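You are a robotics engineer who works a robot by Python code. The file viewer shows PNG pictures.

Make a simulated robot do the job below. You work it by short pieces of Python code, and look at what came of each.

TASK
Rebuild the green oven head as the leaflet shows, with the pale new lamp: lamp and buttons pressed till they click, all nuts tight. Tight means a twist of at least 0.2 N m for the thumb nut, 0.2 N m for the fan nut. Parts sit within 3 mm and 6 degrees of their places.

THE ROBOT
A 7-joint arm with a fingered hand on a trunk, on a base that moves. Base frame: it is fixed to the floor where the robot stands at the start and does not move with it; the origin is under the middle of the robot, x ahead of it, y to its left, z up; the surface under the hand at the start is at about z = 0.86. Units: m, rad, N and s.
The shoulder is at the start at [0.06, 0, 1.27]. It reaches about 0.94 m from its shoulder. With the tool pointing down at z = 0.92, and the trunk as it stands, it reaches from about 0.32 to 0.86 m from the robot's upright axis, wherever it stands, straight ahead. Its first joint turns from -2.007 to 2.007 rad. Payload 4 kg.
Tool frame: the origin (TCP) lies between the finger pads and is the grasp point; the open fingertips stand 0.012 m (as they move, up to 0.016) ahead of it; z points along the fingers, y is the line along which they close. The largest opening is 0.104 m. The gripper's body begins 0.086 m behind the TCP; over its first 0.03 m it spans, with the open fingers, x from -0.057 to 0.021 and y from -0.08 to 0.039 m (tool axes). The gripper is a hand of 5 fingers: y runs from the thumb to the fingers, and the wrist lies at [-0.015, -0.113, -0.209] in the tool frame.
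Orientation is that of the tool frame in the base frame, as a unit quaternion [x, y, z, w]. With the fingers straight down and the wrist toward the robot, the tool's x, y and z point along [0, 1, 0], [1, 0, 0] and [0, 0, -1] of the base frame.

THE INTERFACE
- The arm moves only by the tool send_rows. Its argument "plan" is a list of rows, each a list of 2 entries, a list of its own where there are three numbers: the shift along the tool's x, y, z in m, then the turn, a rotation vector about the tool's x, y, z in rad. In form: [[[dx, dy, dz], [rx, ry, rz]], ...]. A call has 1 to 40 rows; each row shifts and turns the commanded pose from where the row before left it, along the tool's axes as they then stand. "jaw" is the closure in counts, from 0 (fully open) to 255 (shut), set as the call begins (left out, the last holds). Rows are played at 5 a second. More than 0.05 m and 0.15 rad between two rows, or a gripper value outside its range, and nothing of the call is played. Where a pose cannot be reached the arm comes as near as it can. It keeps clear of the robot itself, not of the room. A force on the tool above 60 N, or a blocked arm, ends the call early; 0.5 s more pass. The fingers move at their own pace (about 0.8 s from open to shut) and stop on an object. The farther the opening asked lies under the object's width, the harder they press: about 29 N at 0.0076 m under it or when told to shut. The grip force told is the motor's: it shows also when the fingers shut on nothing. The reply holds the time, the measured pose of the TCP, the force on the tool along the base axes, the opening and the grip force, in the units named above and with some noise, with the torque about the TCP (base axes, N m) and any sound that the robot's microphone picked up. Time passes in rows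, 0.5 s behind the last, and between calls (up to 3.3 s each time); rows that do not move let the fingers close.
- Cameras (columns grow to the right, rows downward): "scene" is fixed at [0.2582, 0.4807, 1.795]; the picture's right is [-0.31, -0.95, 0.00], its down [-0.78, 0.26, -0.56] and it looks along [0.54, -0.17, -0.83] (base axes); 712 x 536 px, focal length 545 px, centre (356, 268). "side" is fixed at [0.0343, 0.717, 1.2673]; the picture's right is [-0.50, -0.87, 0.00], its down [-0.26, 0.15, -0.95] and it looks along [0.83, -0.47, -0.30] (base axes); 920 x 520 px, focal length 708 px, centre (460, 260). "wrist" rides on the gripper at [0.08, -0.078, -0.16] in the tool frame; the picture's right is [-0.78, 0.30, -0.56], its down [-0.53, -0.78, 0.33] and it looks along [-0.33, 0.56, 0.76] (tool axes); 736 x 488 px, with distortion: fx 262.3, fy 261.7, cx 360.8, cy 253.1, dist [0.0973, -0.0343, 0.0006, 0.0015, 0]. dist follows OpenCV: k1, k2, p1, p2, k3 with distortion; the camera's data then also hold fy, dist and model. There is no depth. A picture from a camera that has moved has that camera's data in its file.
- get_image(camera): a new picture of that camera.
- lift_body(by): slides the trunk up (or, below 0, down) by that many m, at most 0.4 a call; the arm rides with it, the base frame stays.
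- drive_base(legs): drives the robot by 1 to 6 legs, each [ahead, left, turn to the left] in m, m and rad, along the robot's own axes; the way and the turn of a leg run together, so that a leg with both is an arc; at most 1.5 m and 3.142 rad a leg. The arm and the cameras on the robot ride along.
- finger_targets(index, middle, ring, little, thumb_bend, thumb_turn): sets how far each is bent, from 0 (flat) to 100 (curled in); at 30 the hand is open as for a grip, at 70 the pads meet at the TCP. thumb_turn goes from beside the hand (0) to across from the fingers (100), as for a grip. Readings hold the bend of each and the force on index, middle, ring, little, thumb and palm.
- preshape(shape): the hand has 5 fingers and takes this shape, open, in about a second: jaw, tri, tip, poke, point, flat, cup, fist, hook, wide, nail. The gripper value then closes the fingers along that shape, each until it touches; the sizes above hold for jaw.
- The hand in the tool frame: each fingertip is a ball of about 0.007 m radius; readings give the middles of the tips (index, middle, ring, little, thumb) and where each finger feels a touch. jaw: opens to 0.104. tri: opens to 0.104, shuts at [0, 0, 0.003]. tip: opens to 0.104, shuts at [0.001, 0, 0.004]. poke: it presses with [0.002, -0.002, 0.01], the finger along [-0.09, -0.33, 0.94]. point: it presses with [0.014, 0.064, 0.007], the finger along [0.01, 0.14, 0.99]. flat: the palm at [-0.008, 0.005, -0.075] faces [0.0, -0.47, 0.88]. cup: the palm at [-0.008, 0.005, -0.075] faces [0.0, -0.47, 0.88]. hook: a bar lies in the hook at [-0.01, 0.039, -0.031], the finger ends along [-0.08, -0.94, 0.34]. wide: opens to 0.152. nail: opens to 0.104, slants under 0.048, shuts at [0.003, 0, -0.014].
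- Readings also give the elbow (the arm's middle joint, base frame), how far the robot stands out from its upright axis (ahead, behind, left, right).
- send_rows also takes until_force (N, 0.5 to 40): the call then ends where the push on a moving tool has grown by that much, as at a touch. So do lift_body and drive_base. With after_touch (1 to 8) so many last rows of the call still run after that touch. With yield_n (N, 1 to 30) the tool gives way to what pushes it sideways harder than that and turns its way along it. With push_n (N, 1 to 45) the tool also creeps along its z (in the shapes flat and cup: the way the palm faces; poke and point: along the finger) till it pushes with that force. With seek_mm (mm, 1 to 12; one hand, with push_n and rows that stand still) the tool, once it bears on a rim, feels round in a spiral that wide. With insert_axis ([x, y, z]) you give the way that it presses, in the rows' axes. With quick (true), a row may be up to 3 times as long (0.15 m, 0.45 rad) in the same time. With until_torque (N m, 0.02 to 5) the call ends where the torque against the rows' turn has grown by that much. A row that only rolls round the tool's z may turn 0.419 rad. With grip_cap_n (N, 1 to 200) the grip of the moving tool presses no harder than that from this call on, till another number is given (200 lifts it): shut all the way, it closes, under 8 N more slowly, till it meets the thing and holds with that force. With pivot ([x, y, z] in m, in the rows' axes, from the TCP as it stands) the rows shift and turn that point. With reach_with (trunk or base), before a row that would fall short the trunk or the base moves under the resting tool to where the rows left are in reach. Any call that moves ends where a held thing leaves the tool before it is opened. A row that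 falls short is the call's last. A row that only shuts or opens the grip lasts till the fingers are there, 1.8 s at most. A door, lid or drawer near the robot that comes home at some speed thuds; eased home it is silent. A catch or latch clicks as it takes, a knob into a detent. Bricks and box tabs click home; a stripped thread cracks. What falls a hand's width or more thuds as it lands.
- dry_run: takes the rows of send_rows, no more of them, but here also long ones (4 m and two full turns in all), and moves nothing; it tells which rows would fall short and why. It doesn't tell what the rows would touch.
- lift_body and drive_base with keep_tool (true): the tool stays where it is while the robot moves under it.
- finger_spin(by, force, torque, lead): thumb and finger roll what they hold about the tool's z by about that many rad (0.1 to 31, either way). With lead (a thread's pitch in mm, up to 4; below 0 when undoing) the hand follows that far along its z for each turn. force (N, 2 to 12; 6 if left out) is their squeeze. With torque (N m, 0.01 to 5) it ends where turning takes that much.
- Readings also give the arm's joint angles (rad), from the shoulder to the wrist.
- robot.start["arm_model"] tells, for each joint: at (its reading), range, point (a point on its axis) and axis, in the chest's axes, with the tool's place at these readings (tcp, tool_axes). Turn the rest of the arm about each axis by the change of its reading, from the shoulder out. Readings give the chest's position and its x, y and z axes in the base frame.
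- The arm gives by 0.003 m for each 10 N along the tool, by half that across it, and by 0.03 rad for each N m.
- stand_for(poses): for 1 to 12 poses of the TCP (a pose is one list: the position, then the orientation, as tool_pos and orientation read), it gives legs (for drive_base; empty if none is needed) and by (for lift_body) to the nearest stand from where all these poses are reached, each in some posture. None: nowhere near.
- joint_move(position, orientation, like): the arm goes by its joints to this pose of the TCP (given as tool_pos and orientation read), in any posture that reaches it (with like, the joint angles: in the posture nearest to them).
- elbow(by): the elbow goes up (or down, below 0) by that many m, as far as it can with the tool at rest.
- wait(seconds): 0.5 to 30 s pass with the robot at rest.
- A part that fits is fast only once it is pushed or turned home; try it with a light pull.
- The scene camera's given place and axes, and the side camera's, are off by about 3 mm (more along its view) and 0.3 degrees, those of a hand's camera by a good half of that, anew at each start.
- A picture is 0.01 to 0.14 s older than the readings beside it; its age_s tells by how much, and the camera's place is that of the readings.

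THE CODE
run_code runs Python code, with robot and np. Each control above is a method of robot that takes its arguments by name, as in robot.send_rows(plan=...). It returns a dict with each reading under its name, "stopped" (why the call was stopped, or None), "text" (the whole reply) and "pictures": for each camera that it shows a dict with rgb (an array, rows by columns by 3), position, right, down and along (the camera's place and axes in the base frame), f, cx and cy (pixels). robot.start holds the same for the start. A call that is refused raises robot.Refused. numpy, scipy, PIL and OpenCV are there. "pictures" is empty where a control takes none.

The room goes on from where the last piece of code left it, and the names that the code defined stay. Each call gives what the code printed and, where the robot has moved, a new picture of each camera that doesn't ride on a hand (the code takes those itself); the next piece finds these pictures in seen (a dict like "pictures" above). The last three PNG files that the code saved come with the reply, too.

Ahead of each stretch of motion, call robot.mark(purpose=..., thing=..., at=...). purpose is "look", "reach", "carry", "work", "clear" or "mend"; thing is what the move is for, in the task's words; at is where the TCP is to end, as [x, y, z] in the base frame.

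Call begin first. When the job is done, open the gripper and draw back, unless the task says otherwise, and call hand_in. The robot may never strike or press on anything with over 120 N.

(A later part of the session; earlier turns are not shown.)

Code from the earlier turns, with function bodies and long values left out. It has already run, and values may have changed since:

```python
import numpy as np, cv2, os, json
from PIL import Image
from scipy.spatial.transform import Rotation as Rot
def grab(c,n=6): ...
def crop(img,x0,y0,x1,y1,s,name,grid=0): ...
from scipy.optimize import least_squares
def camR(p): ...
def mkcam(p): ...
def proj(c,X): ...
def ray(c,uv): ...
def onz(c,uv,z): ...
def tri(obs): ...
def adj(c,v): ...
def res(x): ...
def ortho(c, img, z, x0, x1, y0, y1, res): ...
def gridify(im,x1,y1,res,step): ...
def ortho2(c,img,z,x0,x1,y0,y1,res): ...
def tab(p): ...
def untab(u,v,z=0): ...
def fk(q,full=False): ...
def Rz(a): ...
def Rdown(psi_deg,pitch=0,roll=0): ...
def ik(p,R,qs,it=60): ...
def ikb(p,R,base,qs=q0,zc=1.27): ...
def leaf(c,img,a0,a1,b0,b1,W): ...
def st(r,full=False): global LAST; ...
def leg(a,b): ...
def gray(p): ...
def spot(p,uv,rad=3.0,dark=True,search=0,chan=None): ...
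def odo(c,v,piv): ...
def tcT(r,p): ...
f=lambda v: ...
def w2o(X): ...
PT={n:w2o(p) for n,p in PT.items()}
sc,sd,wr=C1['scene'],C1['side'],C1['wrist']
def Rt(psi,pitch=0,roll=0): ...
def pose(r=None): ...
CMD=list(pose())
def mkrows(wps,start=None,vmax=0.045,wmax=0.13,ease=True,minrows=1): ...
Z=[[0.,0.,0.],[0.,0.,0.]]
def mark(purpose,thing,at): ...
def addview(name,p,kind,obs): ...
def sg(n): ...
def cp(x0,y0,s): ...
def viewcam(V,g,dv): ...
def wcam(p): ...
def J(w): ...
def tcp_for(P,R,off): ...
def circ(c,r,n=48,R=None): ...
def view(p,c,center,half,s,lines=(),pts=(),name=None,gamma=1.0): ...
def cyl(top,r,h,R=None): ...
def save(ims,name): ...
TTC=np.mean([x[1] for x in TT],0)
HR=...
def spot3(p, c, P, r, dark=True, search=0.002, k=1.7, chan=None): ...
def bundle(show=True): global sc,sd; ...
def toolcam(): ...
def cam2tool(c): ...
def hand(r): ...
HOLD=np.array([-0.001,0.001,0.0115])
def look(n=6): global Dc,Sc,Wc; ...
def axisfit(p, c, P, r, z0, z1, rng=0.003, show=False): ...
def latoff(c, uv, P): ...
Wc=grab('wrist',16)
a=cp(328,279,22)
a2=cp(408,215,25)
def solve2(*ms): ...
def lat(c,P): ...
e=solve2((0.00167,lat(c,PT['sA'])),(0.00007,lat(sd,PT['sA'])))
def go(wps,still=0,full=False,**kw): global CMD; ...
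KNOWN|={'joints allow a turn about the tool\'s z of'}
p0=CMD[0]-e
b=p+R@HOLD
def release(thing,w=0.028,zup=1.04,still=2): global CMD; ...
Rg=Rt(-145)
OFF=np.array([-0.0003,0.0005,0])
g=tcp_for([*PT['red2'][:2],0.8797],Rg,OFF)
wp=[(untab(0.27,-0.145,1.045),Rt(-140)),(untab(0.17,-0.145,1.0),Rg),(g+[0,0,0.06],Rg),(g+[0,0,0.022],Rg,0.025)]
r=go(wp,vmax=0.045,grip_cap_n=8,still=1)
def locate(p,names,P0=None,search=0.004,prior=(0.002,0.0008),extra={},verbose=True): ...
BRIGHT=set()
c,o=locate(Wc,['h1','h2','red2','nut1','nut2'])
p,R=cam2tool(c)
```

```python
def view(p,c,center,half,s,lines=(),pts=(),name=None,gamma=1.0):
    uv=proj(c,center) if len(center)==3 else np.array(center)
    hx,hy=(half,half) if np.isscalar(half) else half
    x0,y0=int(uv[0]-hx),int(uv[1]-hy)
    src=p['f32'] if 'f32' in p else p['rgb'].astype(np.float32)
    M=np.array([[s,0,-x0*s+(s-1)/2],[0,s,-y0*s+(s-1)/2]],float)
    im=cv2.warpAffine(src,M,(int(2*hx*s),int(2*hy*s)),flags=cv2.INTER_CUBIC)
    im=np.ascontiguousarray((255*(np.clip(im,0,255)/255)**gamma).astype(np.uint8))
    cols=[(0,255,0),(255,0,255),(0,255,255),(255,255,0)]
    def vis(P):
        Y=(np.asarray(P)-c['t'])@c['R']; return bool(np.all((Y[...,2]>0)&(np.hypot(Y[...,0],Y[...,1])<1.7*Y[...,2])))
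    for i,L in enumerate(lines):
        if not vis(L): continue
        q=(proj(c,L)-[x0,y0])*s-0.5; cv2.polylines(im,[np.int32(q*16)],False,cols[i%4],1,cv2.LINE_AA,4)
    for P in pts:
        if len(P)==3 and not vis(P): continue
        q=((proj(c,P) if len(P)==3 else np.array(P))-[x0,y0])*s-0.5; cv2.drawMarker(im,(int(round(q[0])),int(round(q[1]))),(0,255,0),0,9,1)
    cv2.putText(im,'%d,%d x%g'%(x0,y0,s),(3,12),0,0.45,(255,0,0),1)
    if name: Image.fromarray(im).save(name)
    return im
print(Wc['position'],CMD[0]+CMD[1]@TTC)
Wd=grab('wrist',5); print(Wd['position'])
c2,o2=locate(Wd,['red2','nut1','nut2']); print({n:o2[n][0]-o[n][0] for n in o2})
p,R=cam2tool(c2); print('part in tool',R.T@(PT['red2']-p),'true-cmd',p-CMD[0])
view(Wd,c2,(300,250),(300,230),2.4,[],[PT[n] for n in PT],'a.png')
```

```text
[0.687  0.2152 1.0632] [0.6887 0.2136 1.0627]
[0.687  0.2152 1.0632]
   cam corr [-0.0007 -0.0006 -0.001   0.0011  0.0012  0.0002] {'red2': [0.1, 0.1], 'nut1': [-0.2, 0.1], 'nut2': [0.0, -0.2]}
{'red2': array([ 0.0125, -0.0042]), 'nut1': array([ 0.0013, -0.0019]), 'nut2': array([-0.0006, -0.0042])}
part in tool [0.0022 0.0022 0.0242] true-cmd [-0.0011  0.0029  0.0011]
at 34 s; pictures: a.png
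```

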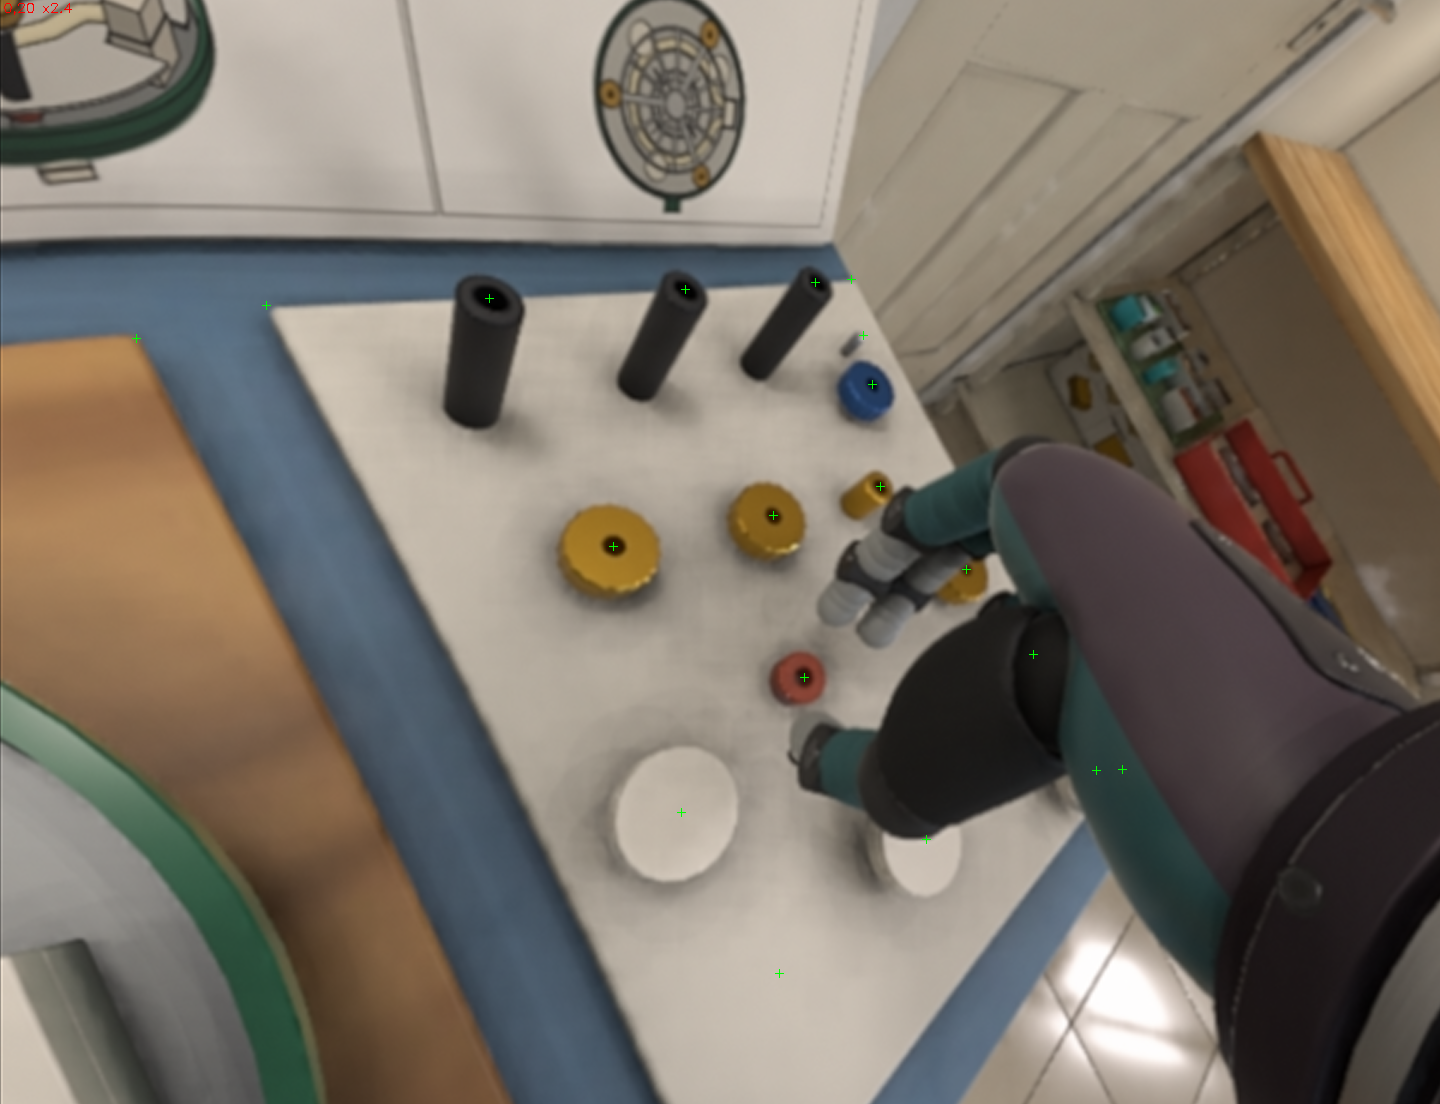

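```python
p0=g+[0.001,-0.0005,0]
r=go([([p0[0],p0[1],0.883],None,0.005),([p0[0],p0[1],0.8795],None,0.001)],ease=False,until_force=2.0); hand(r)
Wd=grab('wrist',3); c2,o2=locate(Wd,['red2','nut1','nut2']); p,R=cam2tool(c2); print('part in tool',R.T@(PT['red2']-p),'true-cmd',p-CMD[0])
pit=R.T@(PT['red2']-p)
if abs(pit[0])<0.0025 and abs(pit[1])<0.003 and -0.0005<pit[2]<0.003:
    r=st(robot.send_rows(plan=[Z]*4,jaw=255,grip_cap_n=8)); hand(r)
look(4); c=wcam(Wc)
save([view(Wc,c,PT['red2'],(40,45),9,cyl(PT['red2'],0.009,0.009)),view(Dc,sd,PT['red2'],(35,40),10,cyl(PT['red2'],0.009,0.009))],'a.png')
```

```text
t=36.4 tab [ 0.1438 -0.1441  0.8808] F [-0.4, 0.0, 0.2] T [0.0, 0.03, 0.0] w 0.0291 0.1 stop: None
   rows 8 err mm [-0.9  0.8  1.3] rot [-0.005  0.004 -0.002] q [1.405, 1.152, 0.422, 1.913, -2.445, 0.728, 2.522] []
   tips [[8.3, 19.5, 4.0], [-7.9, 21.2, 3.5], [0.3, -22.0, 2.6]] ff [0.0, 0.1, 0.1, 0.0, 0.0, 0.1] touch None []
   cam corr [-0.0012 -0.0005 -0.0001  0.0011  0.0019  0.0001] {'red2': [0.0, 0.2], 'nut1': [-0.1, 0.1], 'nut2': [0.1, -0.2]}
part in tool [0.0005 0.0012 0.0029] true-cmd [-0.0013  0.0015  0.0019]
t=38.3 tab [ 0.1437 -0.1442  0.8812] F [-0.4, -0.2, 1.0] T [0.03, -0.03, -0.01] w 0.0094 7.8 stop: None
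   tips [[9.0, 7.4, 3.7], [-9.0, 12.6, 3.7], [0.0, -14.1, 3.8]] ff [2.8, 4.5, 0.0, 0.1, 6.5, 0.0] touch [[0.0048, 0.0044, 0.0045], [-0.0058, 0.0083, 0.0037], None, None, [-0.0013, -0.0077, 0.004]] [('mean force', [-0.1, 0.05, 0.34])]
at 38 s; pictures: scene, side, a.png
```

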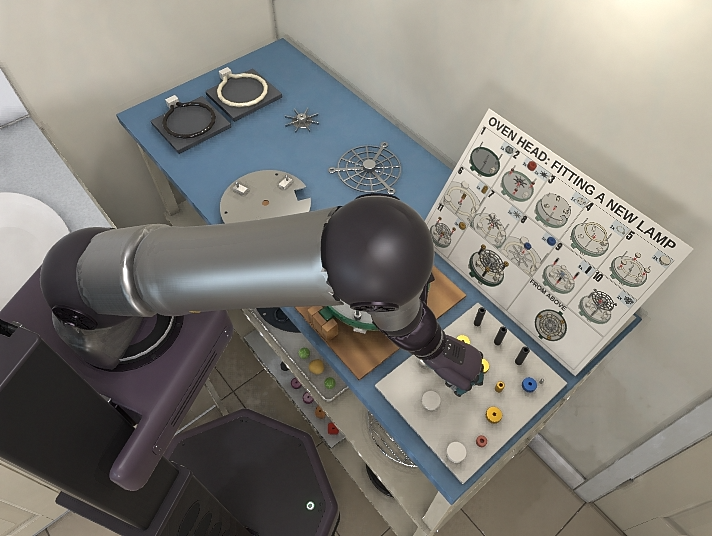

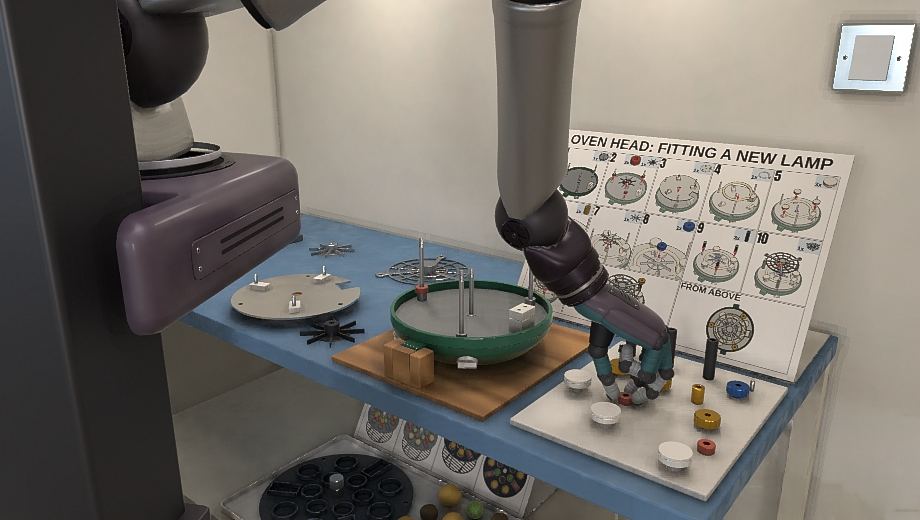

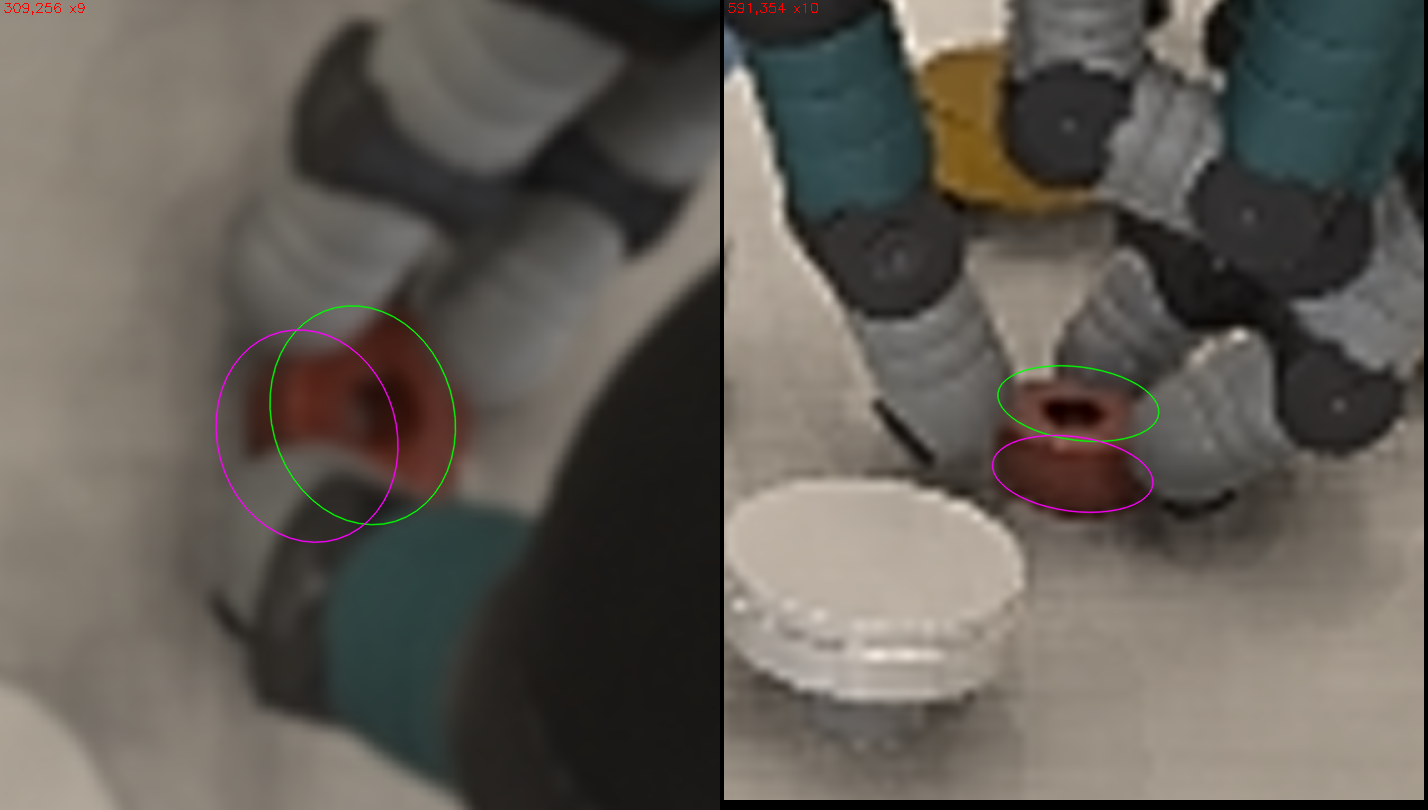

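```python
HOLD=np.array([-0.0015,0.0005,0.0135])
def carry(thing,top,R,hold,gap=0.008,zs=1.05,lift=0.012,at=None,via=None):
    tgt=tcp_for(np.asarray(top)+[0,0,gap],R,hold); p0=CMD[0]; zs=max(zs,tgt[2]+0.02)
    wp=[(p0+[0,0,lift],None,0.012),(p0*[1,1,0]+[0,0,zs-0.035],None),((p0*0.7+tgt*0.3)*[1,1,0]+[0,0,zs],R if via is None else via),((p0*0.1+tgt*0.9)*[1,1,0]+[0,0,zs],R),(tgt+[0,0,0.012],R,0.02),(tgt,R,0.005)]
    t=robot.dry_run(plan=mkrows(wp,vmax=0.04)[0])['text']
    if not t.startswith('every row is in reach'): print(t); return None
    mark('carry',thing,tgt if at is None else at)
    r=go(wp,vmax=0.04,still=1); hand(r); return r
r=carry('red spacer',PT['sB'],Rg,HOLD,at=PT['sB']-[0,0,0.055])
look(10); c=wcam(Wc); p,R=pose(); b=p+R@HOLD
print(axisfit(Wc,c,PT['sB'],0.0028,0.975,0.995)[::2],axisfit(Wc,c,PT['sB'],0.0028,0.935,0.96)[::2],axisfit(Dc,sd,PT['sB'],0.0028,0.96,0.995,0.0015)[::2])
save([view(Wc,c,b+[0,0,.005],(20,20),20,gamma=0.6),view(Dc,sd,b,(15,16),25)],'a.png')
```

```text
t=42.0 tab [ 0.3332 -0.2327  1.0283] F [0.3, 0.2, -0.6] T [-0.02, -0.03, -0.01] w 0.0078 5.5 stop: None
   rows 14 err mm [ 0.5 -1.   1.7] rot [-0.005  0.004 -0.002] q [0.923, 0.78, 0.555, 1.923, -1.611, 0.852, 2.243] []
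   tips [[8.8, 4.0, 3.3], [-8.3, 9.7, 2.6], [0.2, -10.0, 2.9]] ff [1.1, 1.7, 0.0, 0.0, 2.3, 0.0] touch [[0.0036, 0.002, 0.0052], [-0.0051, 0.0077, 0.0077], None, None, [0.0001, -0.0098, 0.0103]] []
(np.float64(-0.0013999999999999959), np.float64(0.0033000000000000026)) (np.float64(-0.001799999999999997), np.float64(0.002700000000000001)) (np.float64(0.00014999999999999714), np.float64(0.0028500000000000014))
at 42 s; pictures: scene, side, a.png
```

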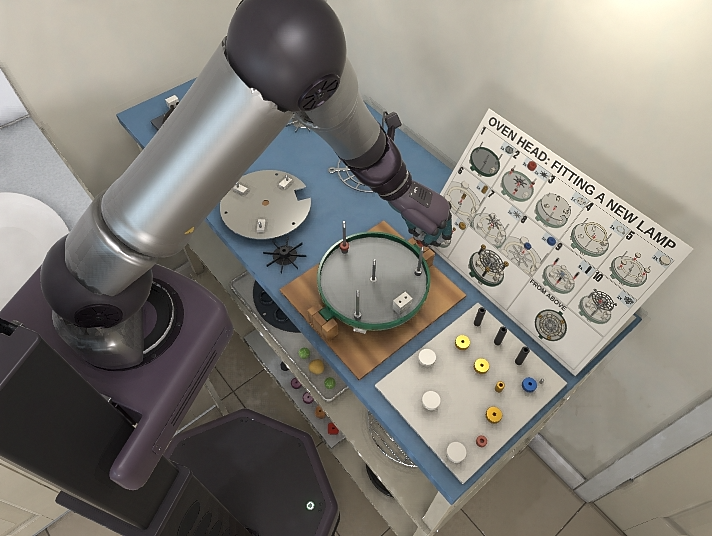

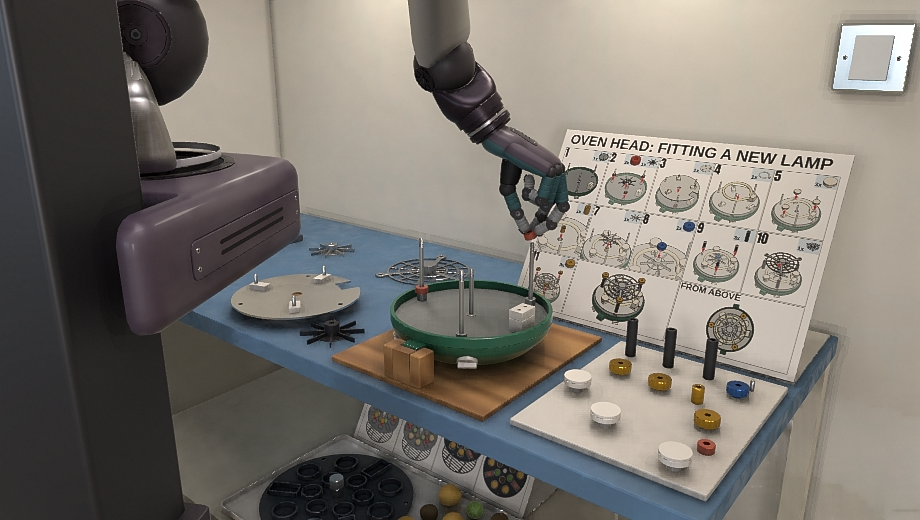

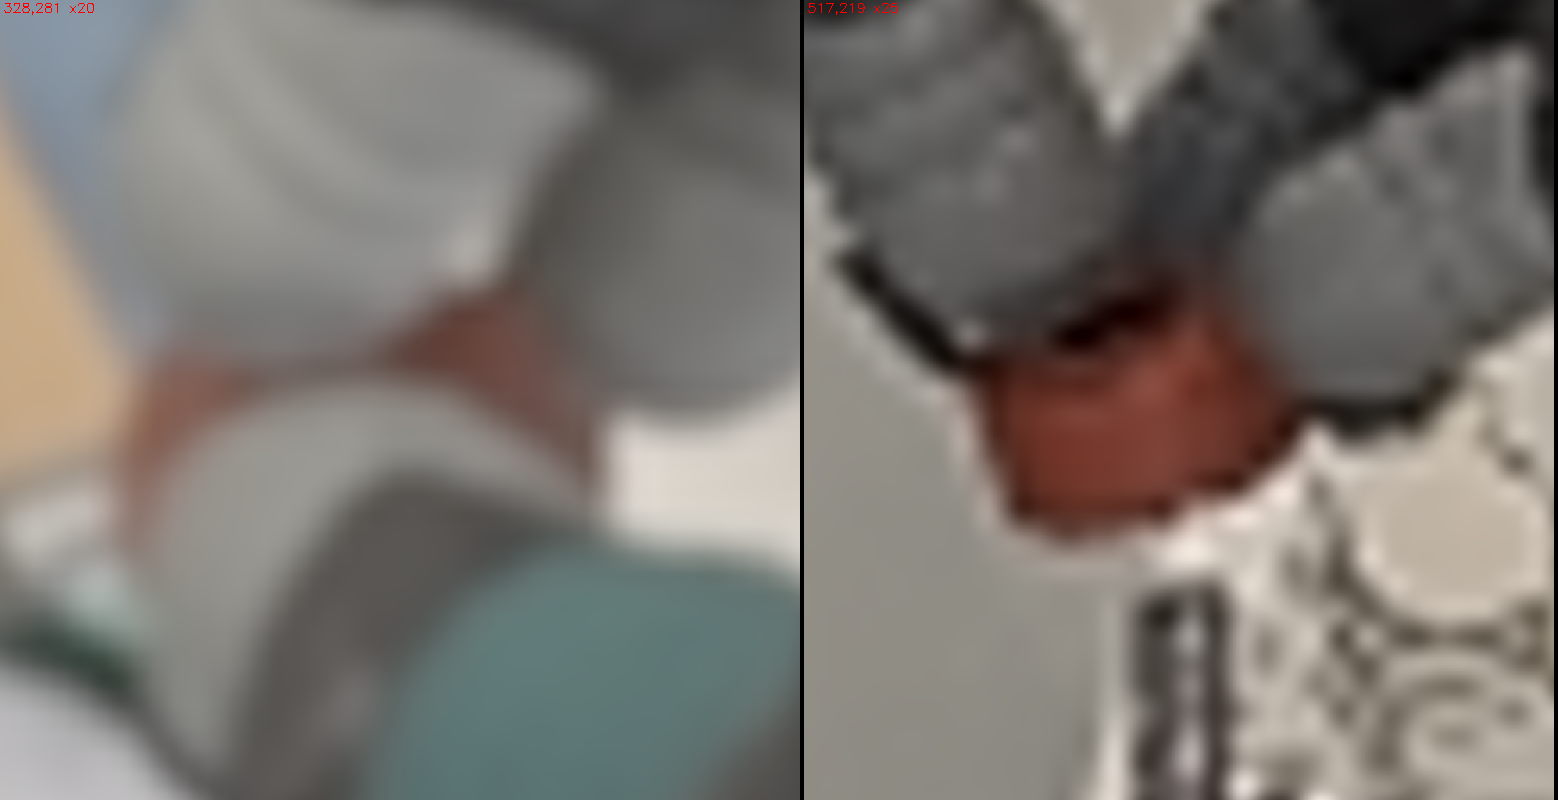

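```python
Wo,Do=Wc,Dc
look(16); c=wcam(Wc)
print(np.abs(Wc['f32']-Wo['f32'])[285:320,330:365].mean(),np.abs(Dc['f32']-Do['f32'])[222:245,520:545].mean())
p,R=pose(); 
def part_lines(cen,ax,r,h,rh=None):
    ax=np.array(ax,float); ax/=np.linalg.norm(ax); e=np.cross([0,1.,0],ax); e/=np.linalg.norm(e); Rr=np.array([e,np.cross(ax,e),ax]).T
    L=[circ(cen+ax*h/2,r,R=Rr),circ(cen-ax*h/2,r,R=Rr)]
    if rh: L+=[circ(cen+ax*h/2,rh,R=Rr),circ(cen-ax*h/2,rh,R=Rr)]
    return L
save([view(Sc,sc,b,(14,14),28,gamma=0.8),view(Dc,sd,b,(15,16),25,gamma=0.7)],'a.png')
crop(Wc,0,0,736,488,2,'b.png')
print(p,R, c['t'])
```

```text
0.9615884 0.26008692
[0.7877 0.1806 1.0283] [[ 0.8374 -0.5466 -0.0036]
 [-0.5466 -0.8374 -0.0052]
 [-0.0002  0.0063 -1.    ]] [0.8969 0.2048 1.1891]
at 42 s; pictures: a.png, b.png
```

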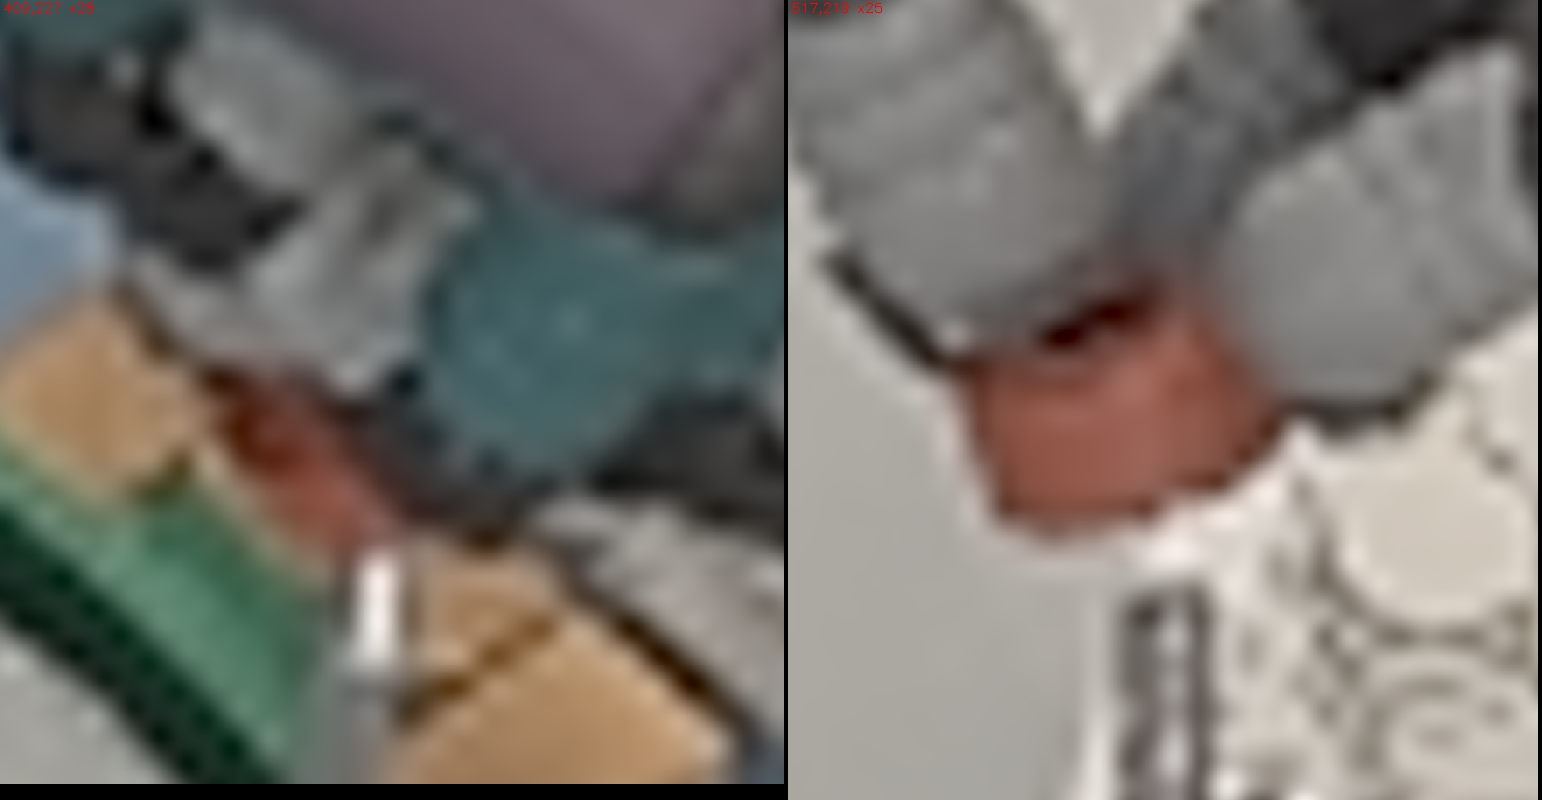

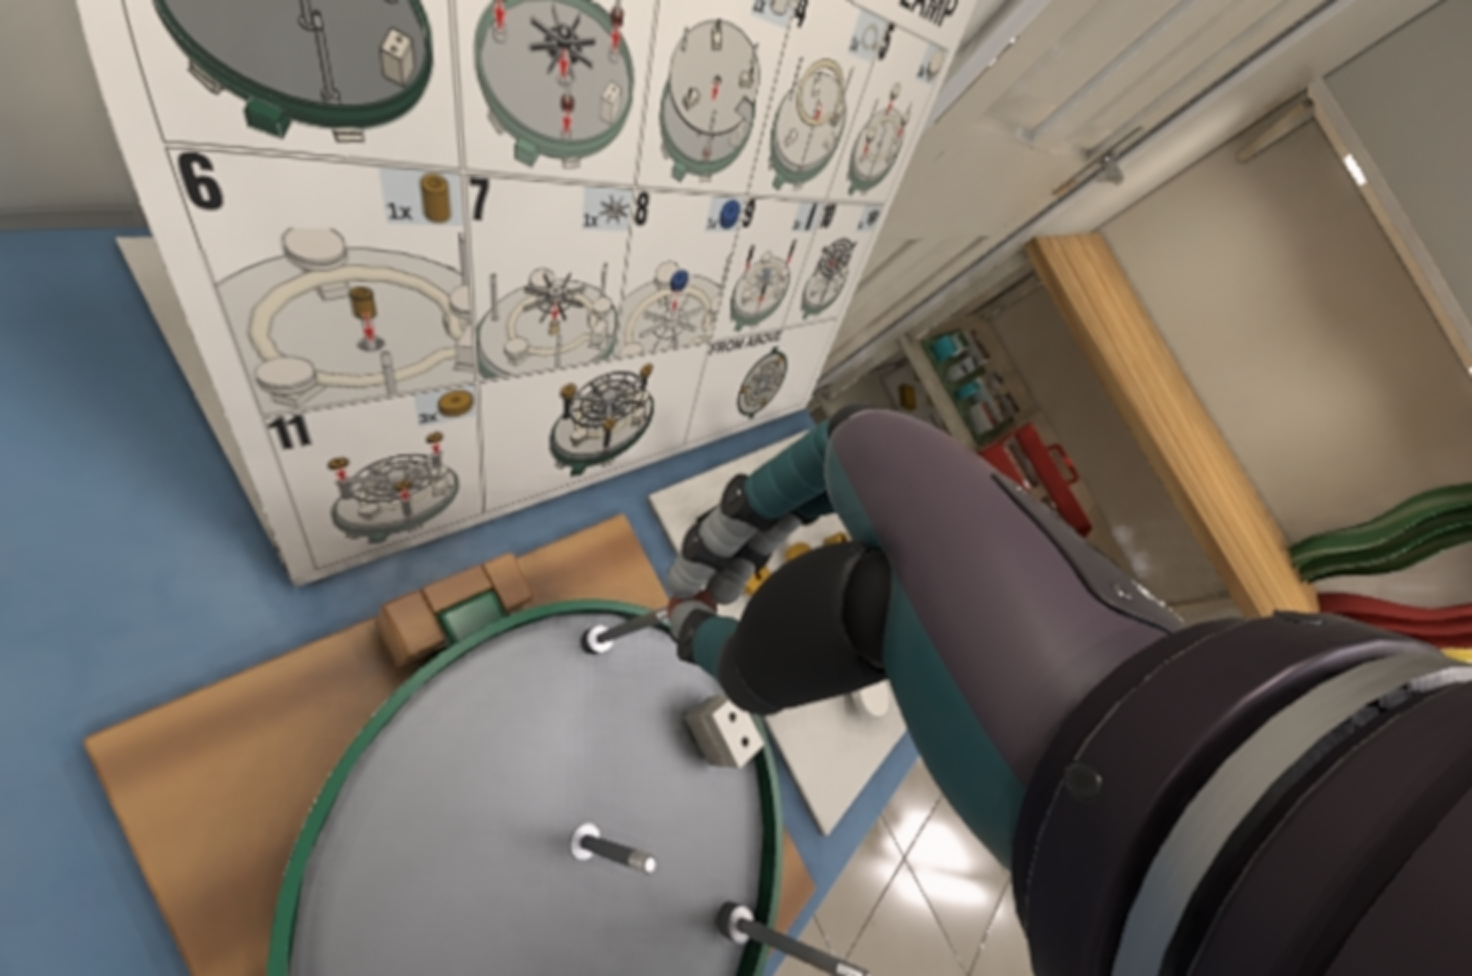

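```python
HR.update(shaft=0.0021,sA=0.0021,sB=0.0021,sC=0.0021,cS=0.0065); BRIGHT|={'shaft','sA','sB','sC','cS'}
c,o=locate(Wc,['h1','h2','shaft'],extra={'b3':(np.array([625,515])/2,.8),'tray4':(np.array([649,496])/2,.8),'tray1':(np.array([825,832])/2,.8),'cB':(np.array([598,639])/2,.5),'cS':(np.array([586,842])/2,.5)})
print(axisfit(Wc,c,PT['sB'],0.0028,0.935,0.96)[::2],axisfit(Wc,c,PT['sB'],0.0028,0.96,0.98)[::2])
def sdist(c,cen,ax,r,h,pts):
    L=part_lines(cen,ax,r,h); uv=proj(c,np.vstack(L)); a=np.linspace(0,2*np.pi,180,endpoint=False); N=np.stack([np.cos(a),np.sin(a)],1)
    return (np.asarray(pts)@N.T-(uv@N.T).max(0)).max(1)
a1=cp(517-804/25,219,25); a2=cp(409,227,28); a3=cp(328,281,20)
sil=[(sd,[a1(*q) for q in [(972,375),(990,440),(1008,510),(1040,537),(1080,543),(1130,532),(1180,513),(1230,490),(1280,455),(1300,425)]],1),
     (sc,[a2(*q) for q in [(200,390),(215,440),(260,505),(310,550)]],0.6),
     (c,[a3(*q) for q in [(112,490),(120,430),(150,365),(118,545),(606,470),(592,410)]],0.8)]
def f(x):
    cen=x[:3]; ax=np.array([x[3],x[4],1]); ax/=np.linalg.norm(ax)
    return np.r_[np.concatenate([sdist(cc,cen,ax,0.0088,0.0085,pts)*w for cc,pts,w in sil]),(proj(sd,cen+ax*0.0045)-a1(1115,322))*0.7]
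s=least_squares(f,np.r_[b+[0,0,0.003],0,0],x_scale=[1e-3]*3+[.1,.1]); print(s.x,np.round(s.fun,2))
cov=np.linalg.inv(s.jac.T@s.jac)*0.3**2; print('sd',np.sqrt(np.diag(cov)))
cen=s.x[:3]; ax=np.array([s.x[3],s.x[4],1]); ax/=np.linalg.norm(ax)
p,R=cam2tool(c); print('in tool',R.T@(cen-p),R.T@ax,'tilt',np.degrees(np.arccos(ax[2])),'bottom-stud',cen-ax*.0045-PT['sB'],'true-cmd',p-CMD[0])
L=part_lines(cen,ax,0.009,0.009,0.0035)
save([view(Wc,c,b+[0,0,.005],(18,18),15,L,gamma=0.6),view(Sc,sc,b,(11,11),24,L,gamma=0.8),view(Dc,sd,b,(13,13),21,L,gamma=0.7)],'a.png')
```

```text
cam corr [-0.0033  0.0033  0.002   0.0003  0.0005  0.0005] {'b3': [-0.9, -0.3], 'tray4': [-1.1, -1.0], 'tray1': [0.9, 1.9], 'cB': [1.0, 0.2], 'cS': [-1.2, -1.1], 'h1': [0.4, 0.2], 'h2': [0.1, 0.2], 'shaft': [-0.2, -0.1]}
(np.float64(-0.00039999999999999324), np.float64(0.002700000000000001)) (np.float64(-0.0006499999999999939), np.float64(0.0029500000000000017))
[0.7866 0.1845 1.0168 0.2822 0.4264] [-0.08 -0.35  0.23 -0.31 -0.05  0.05  0.1   0.18  0.09 -0.33  0.16  0.1  -0.05 -0.02 -0.08 -0.1  -0.22 -0.02 -0.31 -0.22 -0.22  0.01]
sd [0.0002 0.0002 0.0002 0.0392 0.0536]
in tool [-0.0019 -0.0015  0.0112] [-0.0004 -0.4511 -0.8925] tilt 27.082648031891793 bottom-stud [-0.0003  0.0008  0.0076] true-cmd [0.0001 0.0007 0.0013]
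at 42 s; pictures: a.png
```

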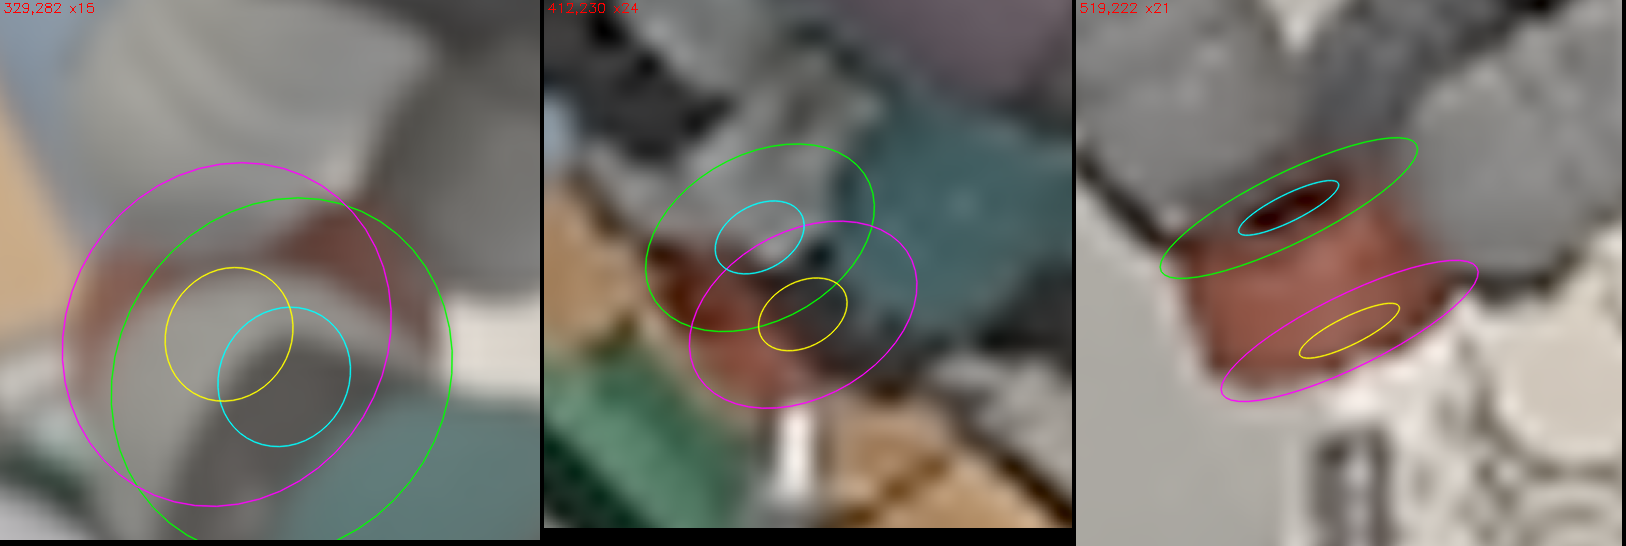

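```python
mark('mend','red spacer',CMD[0]-[0,0,0.014])
d=R@np.array([0.0011,0.0008,0]); d[2]=0; p0=CMD[0]+d
r=go([(p0-[0,0,0.005],None,0.0055),(p0-[0,0,0.008],None,0.003)],ease=False); hand(r)
look(8); c=wcam(Wc); p,R=pose()
save([view(Wc,c,PT['sB'],(22,22),12,gamma=0.6),view(Sc,sc,PT['sB'],(11,11),24,gamma=0.8),view(Dc,sd,PT['sB'],(15,16),20,gamma=0.7)],'a.png')
```

```text
t=42.8 tab [ 0.3315 -0.2325  1.0195] F [-0.9, -0.6, 0.3] T [0.0, -0.01, 0.01] w 0.0078 5.4 stop: None
   rows 2 err mm [-1.6 -0.1  0.9] rot [-0.005  0.004 -0.002] q [0.916, 0.798, 0.543, 1.918, -1.632, 0.848, 2.26] []
   tips [[8.8, 4.0, 3.3], [-8.3, 9.7, 2.6], [0.2, -10.0, 2.9]] ff [1.1, 1.7, 0.1, 0.1, 2.4, 0.1] touch [[0.0043, 0.002, 0.0044], [-0.0048, 0.0072, 0.0084], None, None, [-0.0007, -0.0105, 0.0099]] []
at 43 s; pictures: scene, side, a.png
```

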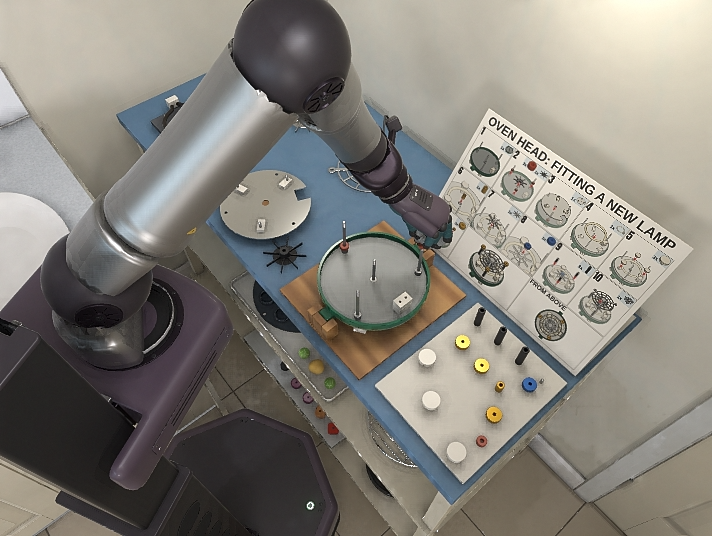

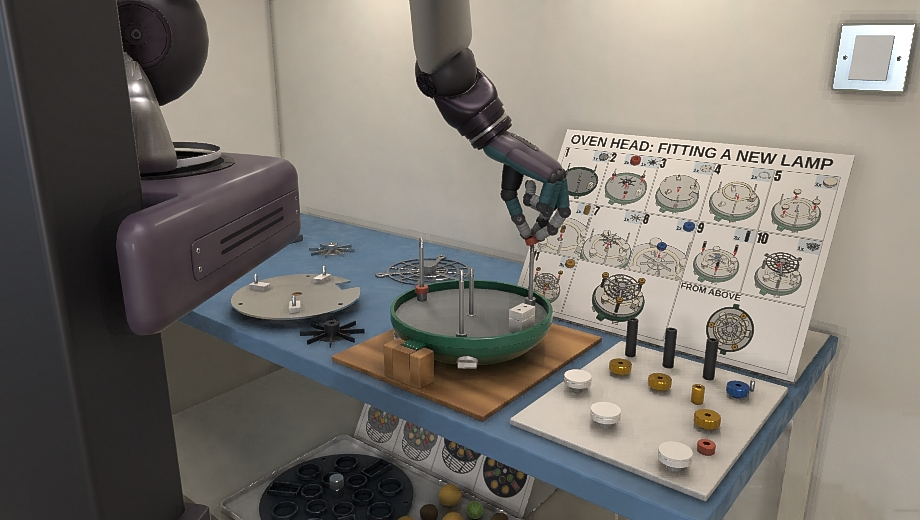

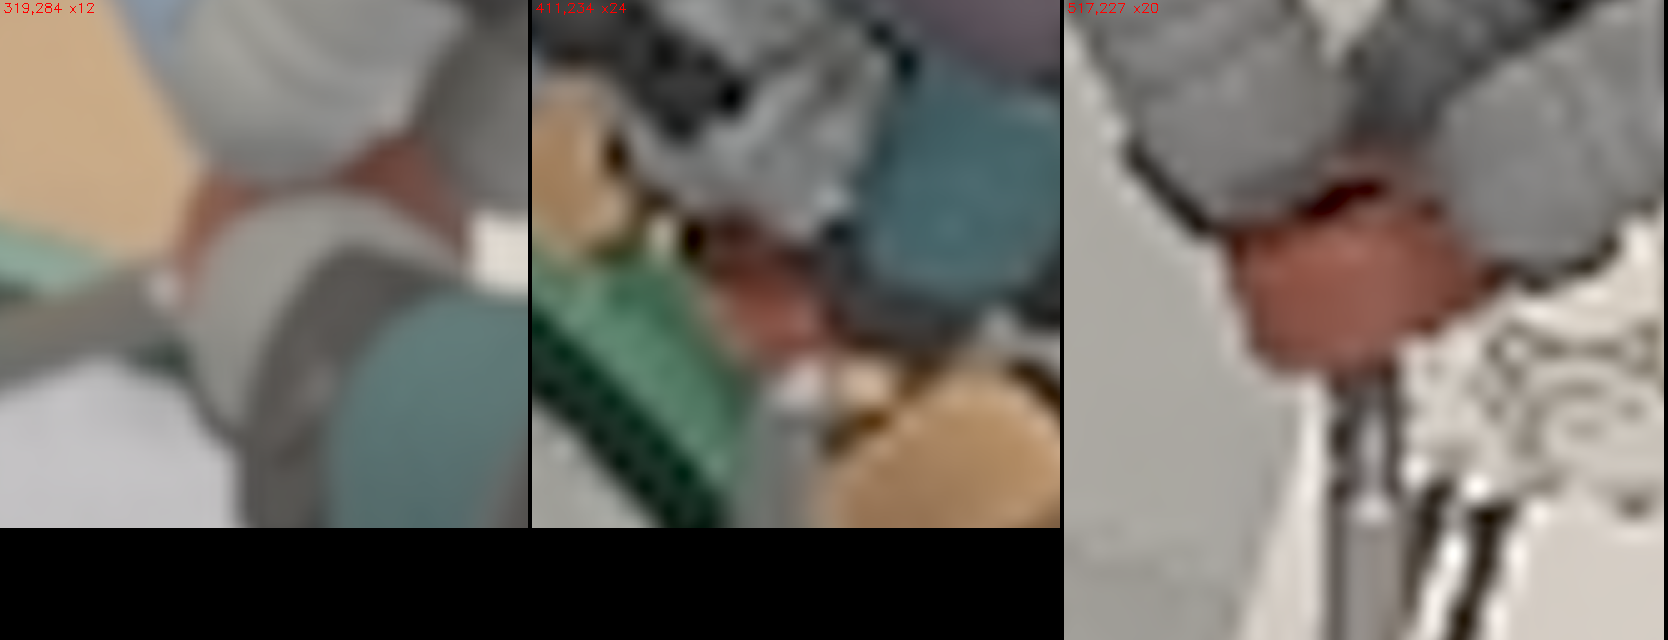

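```python
c_old=locate(Wo,['h1','h2','shaft'],verbose=False)[0]
c,o=locate(Wc,['h1','h2','shaft'])
af=axisfit(Wc,c,PT['sB'],0.0028,0.935,0.96); af2=axisfit(Wc,c,PT['sB'],0.0028,0.96,0.985); print(af[::2],af2[::2])
c=dict(c,t=c['t']-af[1]*(af[0]+af2[0])/2)
a1=cp(517-1064/20,227,20); a2=cp(411-532/24,231,24)
sil=[(sd,[a1(*q) for q in [(1228,245),(1240,300),(1255,355),(1290,380),(1320,378),(1430,335),(1470,308),(1492,275)]],1),
     (sc,[a2(*q) for q in [(680,240),(700,290),(740,340),(765,360)]],0.4),
     (c,[a3(*q) for q in [(112,490),(120,430),(150,365),(118,545),(606,470),(592,410)]],0.8)]
def f(x):
    cen=x[:3]; ax=np.array([x[3],x[4],1]); ax/=np.linalg.norm(ax)
    return np.r_[np.concatenate([sdist(cc,cen,ax,0.0088,0.0085,pts)*w for cc,pts,w in sil]),(proj(sd,cen+ax*0.0045)-a1(1335,197))*0.7]
s=least_squares(f,np.r_[cen-[0,0,0.008],.28,.42],x_scale=[1e-3]*3+[.1,.1]); print(s.x,np.round(s.fun,2))
cen=s.x[:3]; ax=np.array([s.x[3],s.x[4],1]); ax/=np.linalg.norm(ax)
p,R=cam2tool(c); print('in tool',R.T@(cen-p),R.T@ax,'tilt',np.degrees(np.arccos(ax[2])),'bottom-stud',cen-ax*.0045-PT['sB'],R.T@(cen-ax*.0045-PT['sB']),'true-cmd',p-CMD[0])
```

```text
cam corr [-0.0025  0.0013  0.0014  0.0012  0.0006 -0.0002] {'h1': [0.3, 0.1], 'h2': [0.1, 0.1], 'shaft': [-0.4, -0.1]}
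(np.float64(-0.000299999999999993), np.float64(0.0026000000000000007)) (np.float64(-0.0004999999999999935), np.float64(0.0029000000000000015))
[0.7854 0.1829 1.0095 0.3314 0.4005] [-0.07 -0.3   0.23 -0.05  0.12  0.28  0.18 -0.41  0.42 -0.29 -0.78 -0.99 -0.05 -0.22 -0.47  0.15 -0.26 -0.29 -0.07  0.21]
in tool [-0.0016 -0.0012  0.011 ] [ 0.0488 -0.4538 -0.8898] tilt 27.468748001639614 bottom-stud [-0.0017 -0.0007  0.0004] [-0.001   0.0015 -0.0004] true-cmd [-0.0016  0.0008  0.0019]
at 43 s; pictures: none, as the robot has not moved
```

```python
d=R@np.array([0.0008,-0.0011,0]); d[2]=0; p0=CMD[0]+d
r=go([(p0-[0,0,0.0003],None,0.0015),(p0-[0,0,0.0035],None,0.0017)],ease=False); hand(r)
look(8); c=wcam(Wc); p,R=pose()
save([view(Wc,c,PT['sB'],(22,22),12,gamma=0.6),view(Sc,sc,PT['sB'],(11,11),24,gamma=0.8),view(Dc,sd,PT['sB'],(15,16),20,cyl(PT['sB'],.0028,.012),gamma=0.7)],'a.png')
```

```text
t=43.8 tab [ 0.3334 -0.2343  1.0173] F [-1.1, -1.2, 1.6] T [-0.01, -0.02, 0.04] w 0.0082 6.0 stop: None
   rows 3 err mm [-0.5 -1.5  2.2] rot [-0.005  0.004 -0.002] q [0.909, 0.808, 0.538, 1.915, -1.639, 0.85, 2.271] []
   tips [[8.8, 4.0, 3.3], [-7.7, 11.0, 3.5], [-0.5, -9.2, 0.7]] ff [1.3, 3.0, 0.0, 0.1, 1.9, 0.0] touch [[0.0041, 0.0021, 0.0046], [-0.0033, 0.0085, 0.0098], None, None, [-0.0011, -0.0098, 0.0096]] []
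at 44 s; pictures: scene, side, a.png
```

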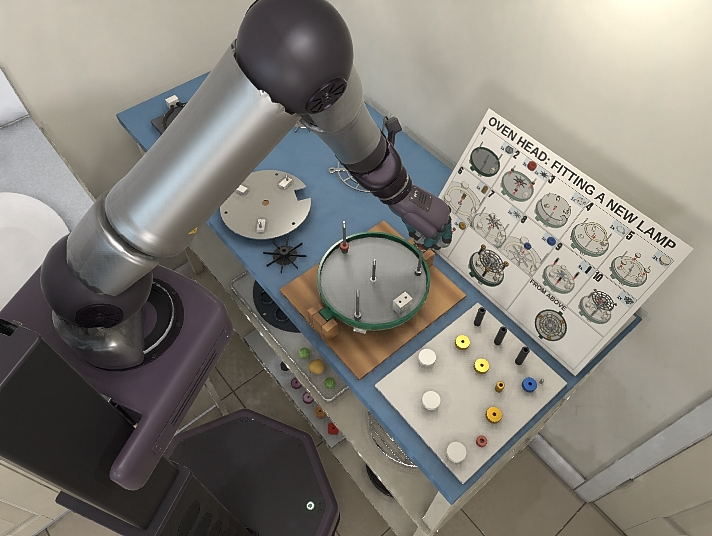

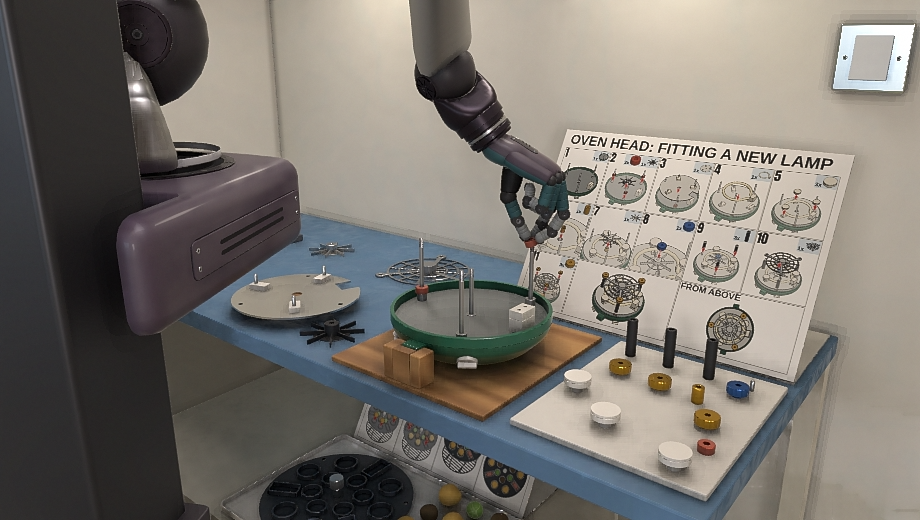

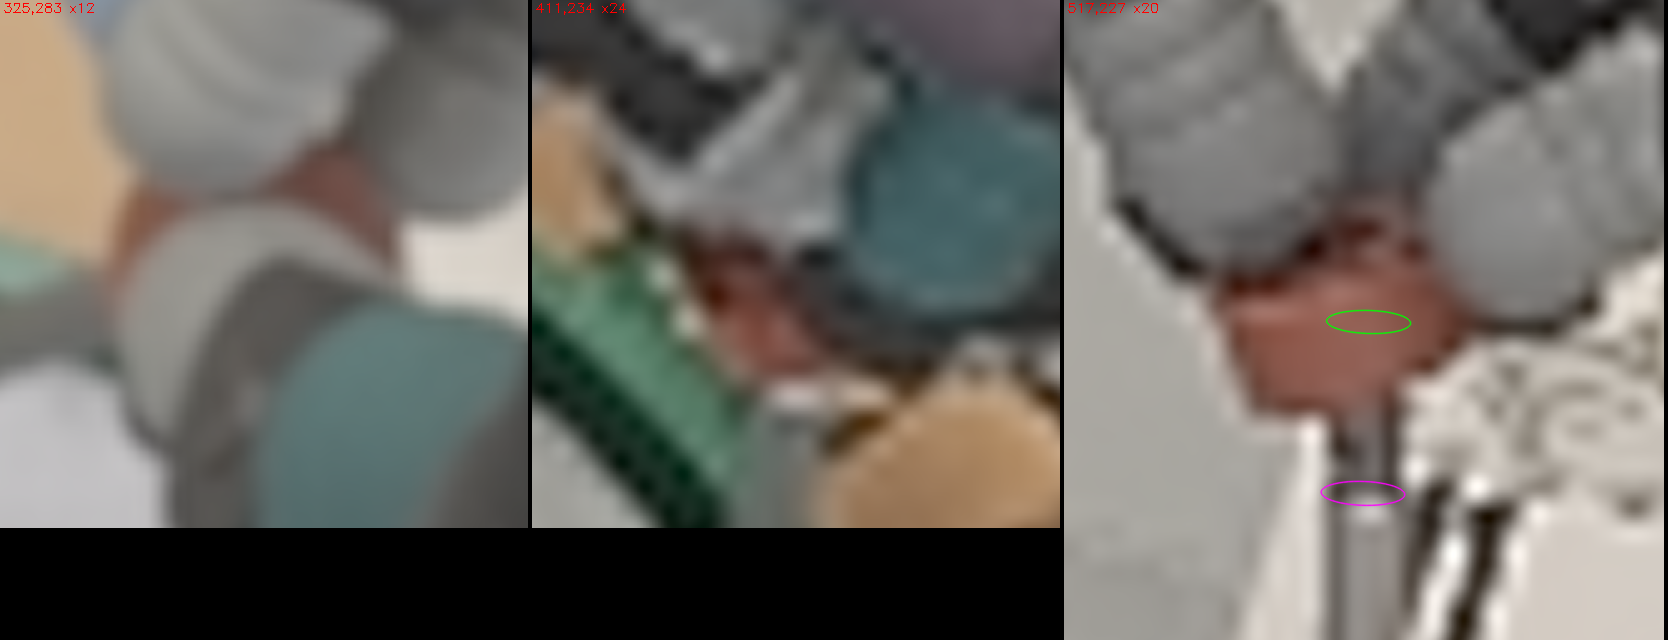

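```python
def pivot_wps(pt,rv,shift,n):
    p0,R0=CMD; out=[]
    for i in range(1,n+1):
        Q=Rot.from_rotvec(np.array(rv)*i/n).as_matrix(); out.append((pt+Q@(p0-pt)+np.array(shift)*i/n,Q@R0,1.0))
    return out
def gorows(wps,still=0,**kw):
    global CMD
    rows=[]; p,R=CMD
    for w in wps:
        Rn=R if w[1] is None else w[1]; rows.append([[float(x) for x in R.T@(w[0]-p)],[float(x) for x in Rot.from_matrix(R.T@Rn).as_rotvec()]]); p,R=np.array(w[0]),Rn
    r=st(robot.send_rows(plan=rows+[Z]*still,**kw)); pm,Rm=pose(r)
    print('   err mm',np.round((pm-p)*1e3,1),'rot',np.round(Rot.from_matrix(Rm@R.T).as_rotvec(),3),'q',r['joint angles'],[(k,v) for k,v in r.items() if k not in KNOWN])
    CMD=[pm,Rm] if r['stopped'] else [p,R]; return r
k=np.cross(ax,[0,0,1.]); k/=np.linalg.norm(k)
pt=CMD[0]+CMD[1]@np.array([-0.0017,0.0005,0.0135])
r=gorows(pivot_wps(pt,k*0.33,[0,0,-0.0035],6),until_force=4.0); hand(r)
look(8); c=wcam(Wc); p,R=pose()
save([view(Wc,c,PT['sB'],(22,22),12,gamma=0.6),view(Sc,sc,PT['sB'],(11,11),24,gamma=0.8),view(Dc,sd,PT['sB'],(15,16),20,cyl(PT['sB'],.0028,.012),gamma=0.7)],'a.png')
```

```text
t=45.5 tab [ 0.3283 -0.2364  1.0124] F [-1.8, -1.7, 1.7] T [0.0, 0.02, 0.0] w 0.007 5.4 stop: None
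   err mm [-1.7 -2.   1.3] rot [-0.004  0.002 -0.001] q [1.154, 0.88, 0.696, 1.77, -1.237, 0.75, 1.744] []
   tips [[7.4, 2.9, 2.9], [-7.7, 11.0, 3.5], [1.1, -7.7, 1.4]] ff [1.8, 2.4, 0.0, 0.0, 1.2, 0.1] touch [[0.0032, 0.0003, 0.0052], [-0.0045, 0.0078, 0.0099], None, None, [0.0012, -0.0068, 0.0084]] []
at 46 s; pictures: scene, side, a.png
```

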